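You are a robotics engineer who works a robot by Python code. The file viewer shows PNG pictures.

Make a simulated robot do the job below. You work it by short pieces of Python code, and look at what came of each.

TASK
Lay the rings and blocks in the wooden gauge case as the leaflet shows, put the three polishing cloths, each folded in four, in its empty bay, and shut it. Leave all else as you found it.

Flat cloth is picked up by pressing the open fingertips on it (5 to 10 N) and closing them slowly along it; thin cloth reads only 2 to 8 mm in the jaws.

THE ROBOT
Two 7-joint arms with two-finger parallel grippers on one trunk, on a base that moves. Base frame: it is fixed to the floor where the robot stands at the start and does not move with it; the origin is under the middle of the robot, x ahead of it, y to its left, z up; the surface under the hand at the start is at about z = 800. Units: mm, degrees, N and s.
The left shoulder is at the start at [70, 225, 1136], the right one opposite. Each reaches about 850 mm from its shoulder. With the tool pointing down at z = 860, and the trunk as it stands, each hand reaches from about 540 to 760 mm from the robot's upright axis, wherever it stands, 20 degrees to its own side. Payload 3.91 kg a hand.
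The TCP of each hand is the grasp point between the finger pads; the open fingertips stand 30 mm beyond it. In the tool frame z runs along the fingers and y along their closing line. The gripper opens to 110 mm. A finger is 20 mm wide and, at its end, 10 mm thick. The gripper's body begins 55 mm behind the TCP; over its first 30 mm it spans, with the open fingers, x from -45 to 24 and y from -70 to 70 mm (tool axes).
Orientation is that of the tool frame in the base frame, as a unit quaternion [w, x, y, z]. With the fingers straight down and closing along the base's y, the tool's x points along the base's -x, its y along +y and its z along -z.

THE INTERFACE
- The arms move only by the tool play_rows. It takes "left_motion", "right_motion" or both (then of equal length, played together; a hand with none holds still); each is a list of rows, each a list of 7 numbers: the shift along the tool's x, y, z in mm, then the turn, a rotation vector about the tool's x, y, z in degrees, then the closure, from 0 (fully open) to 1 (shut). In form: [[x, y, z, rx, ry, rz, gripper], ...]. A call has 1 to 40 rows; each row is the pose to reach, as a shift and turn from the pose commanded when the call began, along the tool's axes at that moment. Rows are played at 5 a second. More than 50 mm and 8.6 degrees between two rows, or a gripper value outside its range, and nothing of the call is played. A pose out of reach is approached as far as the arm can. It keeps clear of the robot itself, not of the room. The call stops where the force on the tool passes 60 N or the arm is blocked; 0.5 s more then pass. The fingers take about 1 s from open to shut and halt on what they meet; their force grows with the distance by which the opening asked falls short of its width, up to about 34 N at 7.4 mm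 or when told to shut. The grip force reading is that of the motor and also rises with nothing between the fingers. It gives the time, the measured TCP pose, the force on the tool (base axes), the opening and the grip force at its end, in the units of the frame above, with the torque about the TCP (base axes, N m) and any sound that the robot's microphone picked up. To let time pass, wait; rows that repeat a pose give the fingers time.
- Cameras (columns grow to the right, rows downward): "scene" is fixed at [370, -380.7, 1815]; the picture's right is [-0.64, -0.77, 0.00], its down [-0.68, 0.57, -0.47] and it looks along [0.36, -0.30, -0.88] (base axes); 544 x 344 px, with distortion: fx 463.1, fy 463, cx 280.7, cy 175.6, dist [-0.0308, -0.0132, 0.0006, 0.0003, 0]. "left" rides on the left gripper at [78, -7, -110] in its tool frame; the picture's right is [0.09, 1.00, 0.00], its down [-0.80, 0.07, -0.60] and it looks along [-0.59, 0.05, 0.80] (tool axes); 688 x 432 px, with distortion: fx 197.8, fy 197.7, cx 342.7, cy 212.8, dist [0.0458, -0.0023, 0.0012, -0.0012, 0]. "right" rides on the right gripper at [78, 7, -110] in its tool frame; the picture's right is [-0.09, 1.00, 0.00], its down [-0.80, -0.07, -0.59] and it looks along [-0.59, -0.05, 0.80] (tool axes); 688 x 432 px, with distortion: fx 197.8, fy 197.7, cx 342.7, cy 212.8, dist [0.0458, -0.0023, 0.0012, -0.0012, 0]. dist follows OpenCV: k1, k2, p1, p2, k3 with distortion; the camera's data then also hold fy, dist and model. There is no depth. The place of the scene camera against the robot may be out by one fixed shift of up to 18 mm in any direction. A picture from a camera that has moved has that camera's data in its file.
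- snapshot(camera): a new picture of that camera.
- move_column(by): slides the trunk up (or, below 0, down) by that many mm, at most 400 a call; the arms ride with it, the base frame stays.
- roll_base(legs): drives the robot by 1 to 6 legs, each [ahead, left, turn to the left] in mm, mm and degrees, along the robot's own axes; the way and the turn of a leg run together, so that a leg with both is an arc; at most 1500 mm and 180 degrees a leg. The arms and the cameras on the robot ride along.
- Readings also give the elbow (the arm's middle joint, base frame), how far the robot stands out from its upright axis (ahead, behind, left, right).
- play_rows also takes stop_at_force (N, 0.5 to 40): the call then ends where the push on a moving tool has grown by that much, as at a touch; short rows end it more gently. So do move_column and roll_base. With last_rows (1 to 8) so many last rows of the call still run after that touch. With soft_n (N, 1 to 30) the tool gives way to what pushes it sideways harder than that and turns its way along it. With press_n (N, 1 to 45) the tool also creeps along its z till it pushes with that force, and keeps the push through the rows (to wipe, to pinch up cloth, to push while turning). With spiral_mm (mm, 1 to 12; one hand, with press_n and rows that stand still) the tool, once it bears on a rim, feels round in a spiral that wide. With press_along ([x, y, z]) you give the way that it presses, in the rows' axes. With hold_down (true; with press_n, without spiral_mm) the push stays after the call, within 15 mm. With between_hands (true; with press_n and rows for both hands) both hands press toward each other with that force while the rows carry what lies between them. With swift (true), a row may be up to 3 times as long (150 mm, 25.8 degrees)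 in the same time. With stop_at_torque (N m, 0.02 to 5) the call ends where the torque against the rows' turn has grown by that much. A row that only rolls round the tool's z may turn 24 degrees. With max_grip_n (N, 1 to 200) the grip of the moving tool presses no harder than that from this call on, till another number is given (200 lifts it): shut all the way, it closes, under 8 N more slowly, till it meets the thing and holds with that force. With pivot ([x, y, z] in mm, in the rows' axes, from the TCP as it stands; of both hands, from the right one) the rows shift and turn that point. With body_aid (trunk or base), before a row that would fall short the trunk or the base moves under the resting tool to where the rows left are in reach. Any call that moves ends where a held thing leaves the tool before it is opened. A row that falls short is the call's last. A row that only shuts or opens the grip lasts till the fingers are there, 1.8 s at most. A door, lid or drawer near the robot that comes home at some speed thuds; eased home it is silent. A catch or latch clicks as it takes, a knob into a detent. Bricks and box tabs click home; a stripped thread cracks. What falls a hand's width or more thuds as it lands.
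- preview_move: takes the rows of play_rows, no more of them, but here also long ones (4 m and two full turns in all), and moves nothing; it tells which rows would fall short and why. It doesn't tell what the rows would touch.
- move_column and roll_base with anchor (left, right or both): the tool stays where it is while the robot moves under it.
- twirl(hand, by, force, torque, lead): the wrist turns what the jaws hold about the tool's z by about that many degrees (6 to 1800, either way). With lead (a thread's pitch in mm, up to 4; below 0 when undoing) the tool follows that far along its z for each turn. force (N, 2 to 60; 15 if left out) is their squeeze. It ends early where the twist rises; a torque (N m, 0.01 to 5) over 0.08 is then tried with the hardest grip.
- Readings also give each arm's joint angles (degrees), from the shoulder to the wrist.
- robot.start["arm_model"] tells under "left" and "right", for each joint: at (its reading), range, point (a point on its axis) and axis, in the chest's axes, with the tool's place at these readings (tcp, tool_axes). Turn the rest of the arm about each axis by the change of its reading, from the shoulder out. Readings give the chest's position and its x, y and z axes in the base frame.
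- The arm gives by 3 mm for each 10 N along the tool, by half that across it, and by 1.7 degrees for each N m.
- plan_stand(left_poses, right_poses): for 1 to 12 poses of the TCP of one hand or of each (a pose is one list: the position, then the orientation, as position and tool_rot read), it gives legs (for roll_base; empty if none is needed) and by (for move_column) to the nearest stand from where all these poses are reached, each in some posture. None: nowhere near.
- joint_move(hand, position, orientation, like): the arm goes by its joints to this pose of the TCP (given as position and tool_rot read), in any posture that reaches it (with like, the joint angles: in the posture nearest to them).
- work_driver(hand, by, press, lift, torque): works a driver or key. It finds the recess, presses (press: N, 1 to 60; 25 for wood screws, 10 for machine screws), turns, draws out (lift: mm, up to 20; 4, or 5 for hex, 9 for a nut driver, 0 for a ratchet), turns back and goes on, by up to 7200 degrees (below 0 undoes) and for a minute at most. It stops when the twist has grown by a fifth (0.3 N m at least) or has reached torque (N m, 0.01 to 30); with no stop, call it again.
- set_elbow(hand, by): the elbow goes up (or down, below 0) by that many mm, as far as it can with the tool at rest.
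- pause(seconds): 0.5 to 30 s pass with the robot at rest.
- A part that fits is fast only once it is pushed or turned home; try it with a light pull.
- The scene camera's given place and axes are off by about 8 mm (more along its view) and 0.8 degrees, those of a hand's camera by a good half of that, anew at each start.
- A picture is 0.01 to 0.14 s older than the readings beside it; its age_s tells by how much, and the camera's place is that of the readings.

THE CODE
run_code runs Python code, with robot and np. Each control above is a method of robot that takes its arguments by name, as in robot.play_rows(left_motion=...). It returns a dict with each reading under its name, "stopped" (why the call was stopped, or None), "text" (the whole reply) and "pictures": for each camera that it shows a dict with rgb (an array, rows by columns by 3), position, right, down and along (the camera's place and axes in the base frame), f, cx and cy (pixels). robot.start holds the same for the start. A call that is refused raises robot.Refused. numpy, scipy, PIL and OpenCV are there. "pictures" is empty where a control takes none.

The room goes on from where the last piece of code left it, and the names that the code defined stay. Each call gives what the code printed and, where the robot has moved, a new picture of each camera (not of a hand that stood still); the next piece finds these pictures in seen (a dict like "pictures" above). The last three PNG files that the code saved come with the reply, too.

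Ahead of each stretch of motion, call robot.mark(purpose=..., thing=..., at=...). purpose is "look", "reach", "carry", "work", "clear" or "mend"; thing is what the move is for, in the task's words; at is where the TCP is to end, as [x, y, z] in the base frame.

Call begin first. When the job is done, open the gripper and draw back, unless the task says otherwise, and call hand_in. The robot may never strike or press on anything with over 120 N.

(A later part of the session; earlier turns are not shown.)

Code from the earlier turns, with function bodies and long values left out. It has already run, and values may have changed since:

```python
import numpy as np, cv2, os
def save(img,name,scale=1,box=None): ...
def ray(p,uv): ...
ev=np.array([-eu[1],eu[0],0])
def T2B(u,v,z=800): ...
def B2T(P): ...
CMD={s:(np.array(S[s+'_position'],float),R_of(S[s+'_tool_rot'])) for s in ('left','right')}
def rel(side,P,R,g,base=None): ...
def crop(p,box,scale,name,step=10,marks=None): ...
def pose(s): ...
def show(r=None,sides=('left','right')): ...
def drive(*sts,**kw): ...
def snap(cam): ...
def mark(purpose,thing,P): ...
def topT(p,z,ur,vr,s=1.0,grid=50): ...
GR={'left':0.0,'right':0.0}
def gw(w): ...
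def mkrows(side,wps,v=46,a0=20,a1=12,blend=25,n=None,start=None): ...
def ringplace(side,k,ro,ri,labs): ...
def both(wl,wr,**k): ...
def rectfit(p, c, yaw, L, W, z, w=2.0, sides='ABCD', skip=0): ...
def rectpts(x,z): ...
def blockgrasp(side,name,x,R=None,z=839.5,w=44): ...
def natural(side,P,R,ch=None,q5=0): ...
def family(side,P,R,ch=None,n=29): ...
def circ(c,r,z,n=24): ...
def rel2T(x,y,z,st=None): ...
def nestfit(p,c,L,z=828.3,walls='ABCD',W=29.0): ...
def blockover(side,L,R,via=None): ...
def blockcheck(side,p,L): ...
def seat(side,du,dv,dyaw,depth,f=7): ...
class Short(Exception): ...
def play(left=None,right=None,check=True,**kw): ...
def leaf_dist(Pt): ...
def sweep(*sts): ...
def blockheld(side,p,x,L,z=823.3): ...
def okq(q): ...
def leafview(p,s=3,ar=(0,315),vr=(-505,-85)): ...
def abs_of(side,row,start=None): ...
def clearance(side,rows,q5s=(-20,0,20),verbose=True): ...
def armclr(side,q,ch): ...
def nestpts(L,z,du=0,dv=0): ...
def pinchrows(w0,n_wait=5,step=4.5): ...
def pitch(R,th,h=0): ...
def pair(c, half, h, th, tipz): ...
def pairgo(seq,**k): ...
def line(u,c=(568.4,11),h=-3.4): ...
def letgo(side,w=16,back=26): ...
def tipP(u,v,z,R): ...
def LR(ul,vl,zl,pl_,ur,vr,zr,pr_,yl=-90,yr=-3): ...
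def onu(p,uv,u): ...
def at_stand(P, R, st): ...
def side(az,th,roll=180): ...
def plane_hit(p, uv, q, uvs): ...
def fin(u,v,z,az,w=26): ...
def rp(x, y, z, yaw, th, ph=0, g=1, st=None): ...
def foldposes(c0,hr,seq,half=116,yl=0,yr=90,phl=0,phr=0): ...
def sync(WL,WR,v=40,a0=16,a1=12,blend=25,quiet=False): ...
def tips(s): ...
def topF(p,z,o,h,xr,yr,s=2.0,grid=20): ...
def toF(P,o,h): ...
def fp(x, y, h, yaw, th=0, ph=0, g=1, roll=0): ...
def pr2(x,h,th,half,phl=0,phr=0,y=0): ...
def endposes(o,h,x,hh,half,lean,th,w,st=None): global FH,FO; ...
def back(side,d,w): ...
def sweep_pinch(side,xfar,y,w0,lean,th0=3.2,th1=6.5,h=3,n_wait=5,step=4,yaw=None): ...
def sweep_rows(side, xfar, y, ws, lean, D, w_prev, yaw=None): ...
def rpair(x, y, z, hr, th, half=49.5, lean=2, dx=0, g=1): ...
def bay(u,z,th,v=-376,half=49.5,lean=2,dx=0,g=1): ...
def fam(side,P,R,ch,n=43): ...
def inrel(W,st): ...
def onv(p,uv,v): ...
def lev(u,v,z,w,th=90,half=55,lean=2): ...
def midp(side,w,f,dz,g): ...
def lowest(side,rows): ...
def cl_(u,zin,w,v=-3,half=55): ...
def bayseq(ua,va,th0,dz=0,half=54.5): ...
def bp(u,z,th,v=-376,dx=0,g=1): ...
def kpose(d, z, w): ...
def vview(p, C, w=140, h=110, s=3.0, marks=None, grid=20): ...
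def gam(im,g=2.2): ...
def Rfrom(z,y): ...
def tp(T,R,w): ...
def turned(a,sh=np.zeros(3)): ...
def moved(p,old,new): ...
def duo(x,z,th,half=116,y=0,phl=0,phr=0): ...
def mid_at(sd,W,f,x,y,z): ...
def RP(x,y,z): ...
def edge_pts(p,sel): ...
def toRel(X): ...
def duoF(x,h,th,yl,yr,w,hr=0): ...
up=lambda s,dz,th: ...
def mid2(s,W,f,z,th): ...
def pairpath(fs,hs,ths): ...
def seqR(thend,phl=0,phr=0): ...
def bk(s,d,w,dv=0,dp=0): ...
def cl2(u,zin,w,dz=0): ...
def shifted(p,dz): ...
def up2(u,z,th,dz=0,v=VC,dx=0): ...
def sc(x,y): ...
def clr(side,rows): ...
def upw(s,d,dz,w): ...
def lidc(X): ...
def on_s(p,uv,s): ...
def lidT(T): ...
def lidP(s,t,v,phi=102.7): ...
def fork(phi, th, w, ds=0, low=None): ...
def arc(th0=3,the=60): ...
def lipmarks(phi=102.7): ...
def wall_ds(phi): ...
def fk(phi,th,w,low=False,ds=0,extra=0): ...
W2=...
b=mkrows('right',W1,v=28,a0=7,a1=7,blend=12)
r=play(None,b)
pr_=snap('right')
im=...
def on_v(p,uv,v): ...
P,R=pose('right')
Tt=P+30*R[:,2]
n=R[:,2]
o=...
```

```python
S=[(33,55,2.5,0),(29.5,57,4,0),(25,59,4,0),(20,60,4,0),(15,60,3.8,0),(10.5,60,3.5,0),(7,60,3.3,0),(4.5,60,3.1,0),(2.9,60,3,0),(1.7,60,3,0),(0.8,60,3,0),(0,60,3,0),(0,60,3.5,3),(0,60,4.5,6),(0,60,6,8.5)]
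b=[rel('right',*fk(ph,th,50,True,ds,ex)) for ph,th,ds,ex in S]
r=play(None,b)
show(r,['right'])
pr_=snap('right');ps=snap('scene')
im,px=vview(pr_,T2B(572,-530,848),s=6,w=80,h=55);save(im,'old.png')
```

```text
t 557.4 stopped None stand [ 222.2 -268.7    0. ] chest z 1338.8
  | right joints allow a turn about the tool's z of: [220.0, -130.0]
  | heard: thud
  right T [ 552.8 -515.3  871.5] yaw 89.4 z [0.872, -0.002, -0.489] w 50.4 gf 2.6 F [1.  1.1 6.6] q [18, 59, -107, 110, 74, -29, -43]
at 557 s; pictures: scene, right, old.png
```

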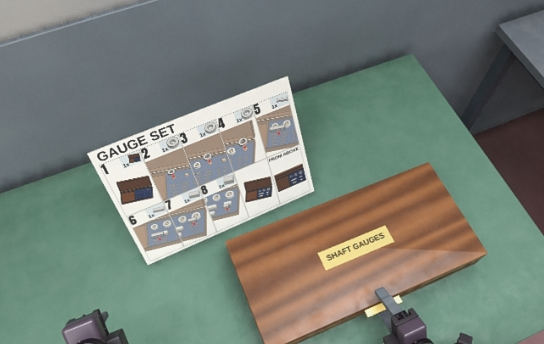

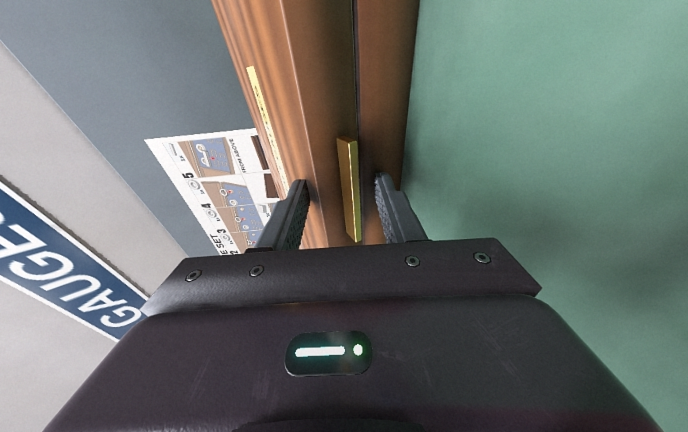

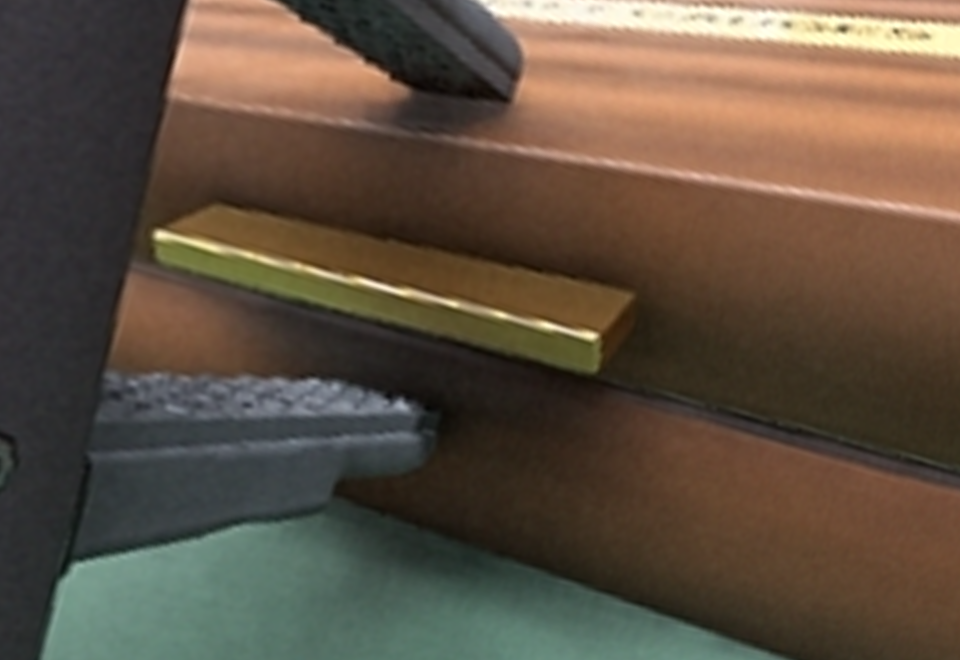

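```python
P,R=CMD['right']
W=[(P-22*R[:,2],R,gw(56)),(P-50*R[:,2]+T2B(5,0,22),R,0.0)]
b=mkrows('right',W,v=20,a0=8,a1=7,blend=10)
a=[[0,0,0,0,0,0,GR['left']*(1-(i+1)/len(b))] for i in range(len(b))]
print(lowest('right',b))
mark('clear','lid of the gauge case',W[-1][0])
r=play(a,b)
show(r)
pr_=snap('right');pl=snap('left');ps=snap('scene')
im,px=vview(pr_,T2B(572,-590,845),s=4,w=170,h=55)
im2,px2=vview(pl,T2B(690,-266,845),s=4,w=170,h=55)
save(np.vstack([im,im2]),'old.png')
```

```text
[803, 812, 828, 840, 846]
t 559.7 stopped None stand [ 222.2 -268.7    0. ] chest z 1339.0
  | left joints allow a turn about the tool's z of: [90.0, -100.0]
  | right joints allow a turn about the tool's z of: [230.0, -120.0]
  left T [ 675.6  -29.6 1036.7] yaw -90.0 z [0.496, 0.006, -0.868] w 109.5 gf 0.1 F [-1.7  0.5 -0.1] q [-9, 5, -6, 130, 29, -91, -111]
  right T [ 515.1 -514.6  916.6] yaw 89.6 z [0.867, -0.002, -0.498] w 109.5 gf 0.0 F [0.5 2.  1.9] q [0, 65, -94, 123, 76, -23, -54]
at 560 s; pictures: scene, right, left, old.png
```

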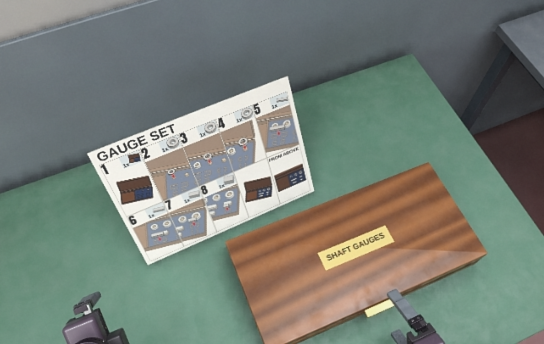

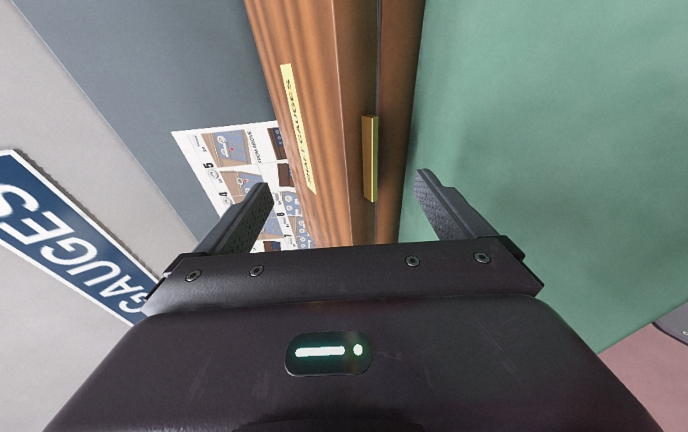

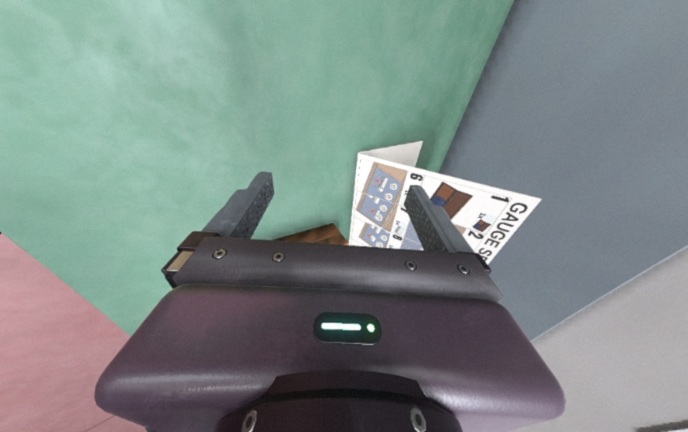

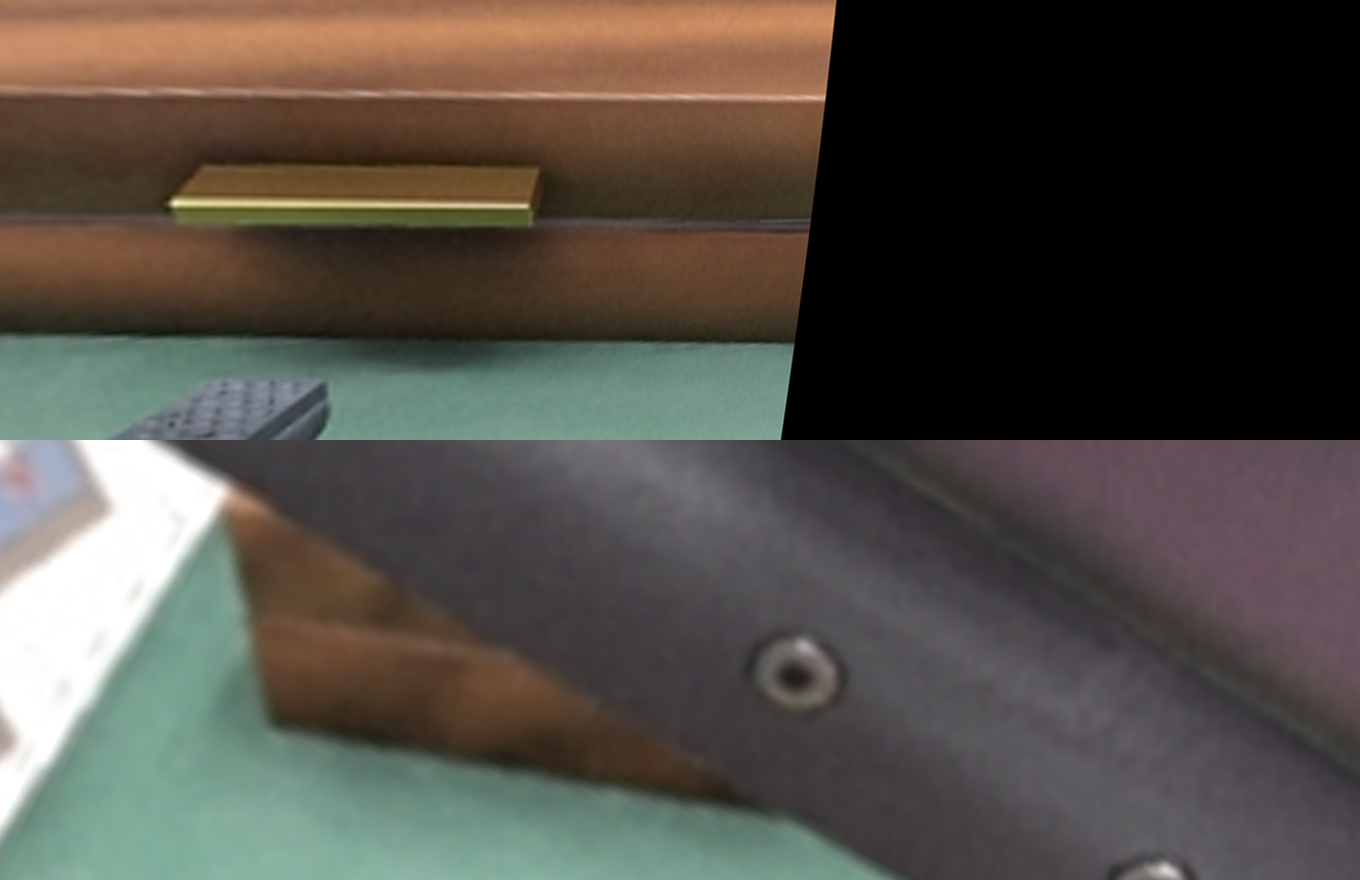

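```python
mark('clear','gauge case',pose('right')[0]-T2B(200,0,0))
r=drive((22,-268.7,0))
show(r)
pr_=snap('right');pl=snap('left');ps=snap('scene')
im,px=vview(pr_,T2B(572,-560,845),s=2.4,w=300,h=70);save(im,'old.png')
save(ps['rgb'],'sc.png',2)
```

```text
t 561.9 stopped None stand [  21.2 -270.7   -0.5] chest z 1339.0
  left T [ 474.1  -31.1 1036.5] yaw -90.2 z [0.499, -0.0, -0.867] w 109.5 gf 0.2 F [-1.6 -0.1 -0.7] q [-9, 5, -5, 130, 29, -90, -112]
  right T [ 310.5 -516.1  916.8] yaw 89.2 z [0.867, -0.008, -0.498] w 109.5 gf 0.1 F [-1.1  2.2  1.2] q [0, 65, -94, 123, 76, -23, -54]
at 562 s; pictures: scene, right, left, old.png, sc.png
```

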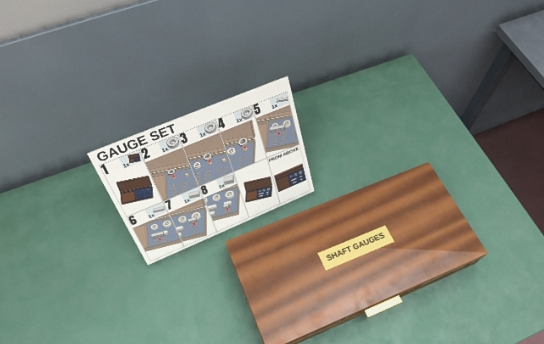

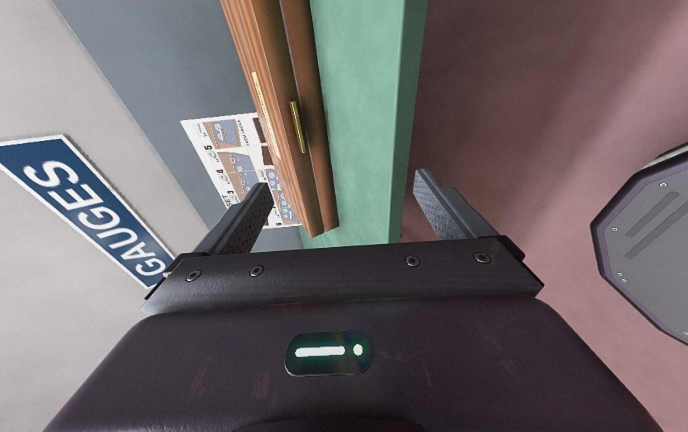

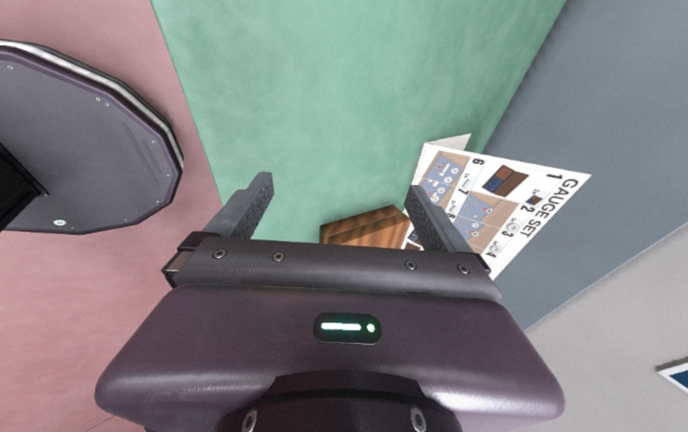

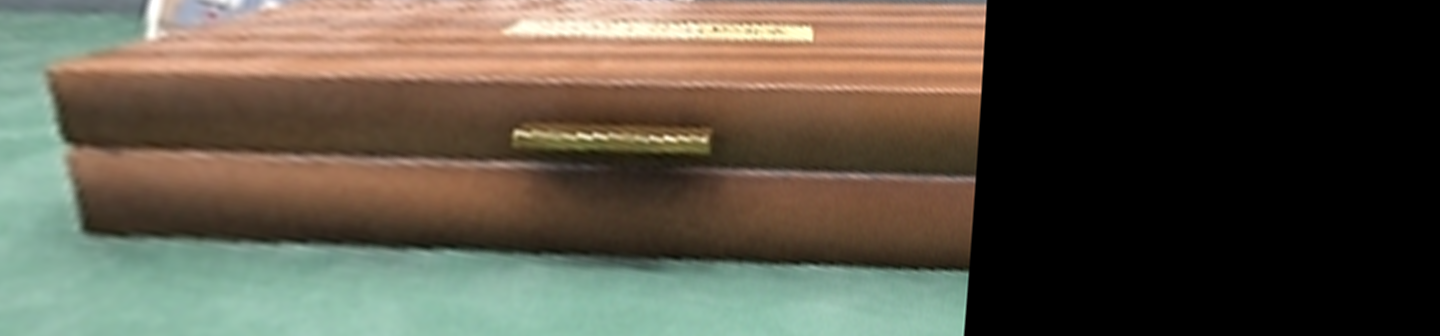

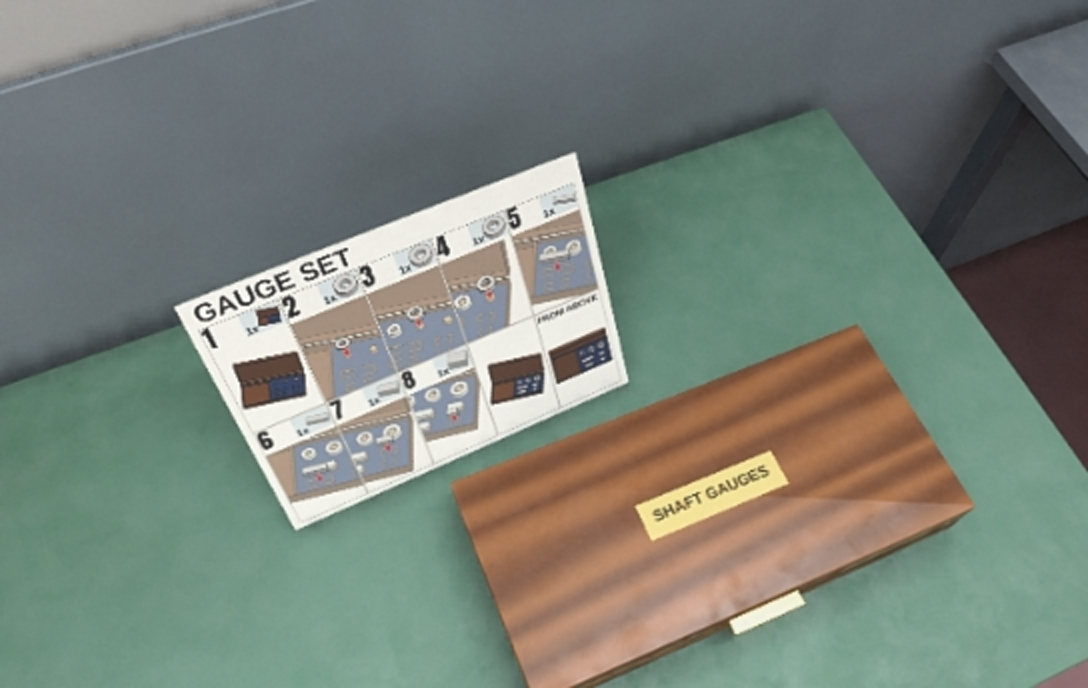

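Request:
hand_in()

```text
Handed in.
```

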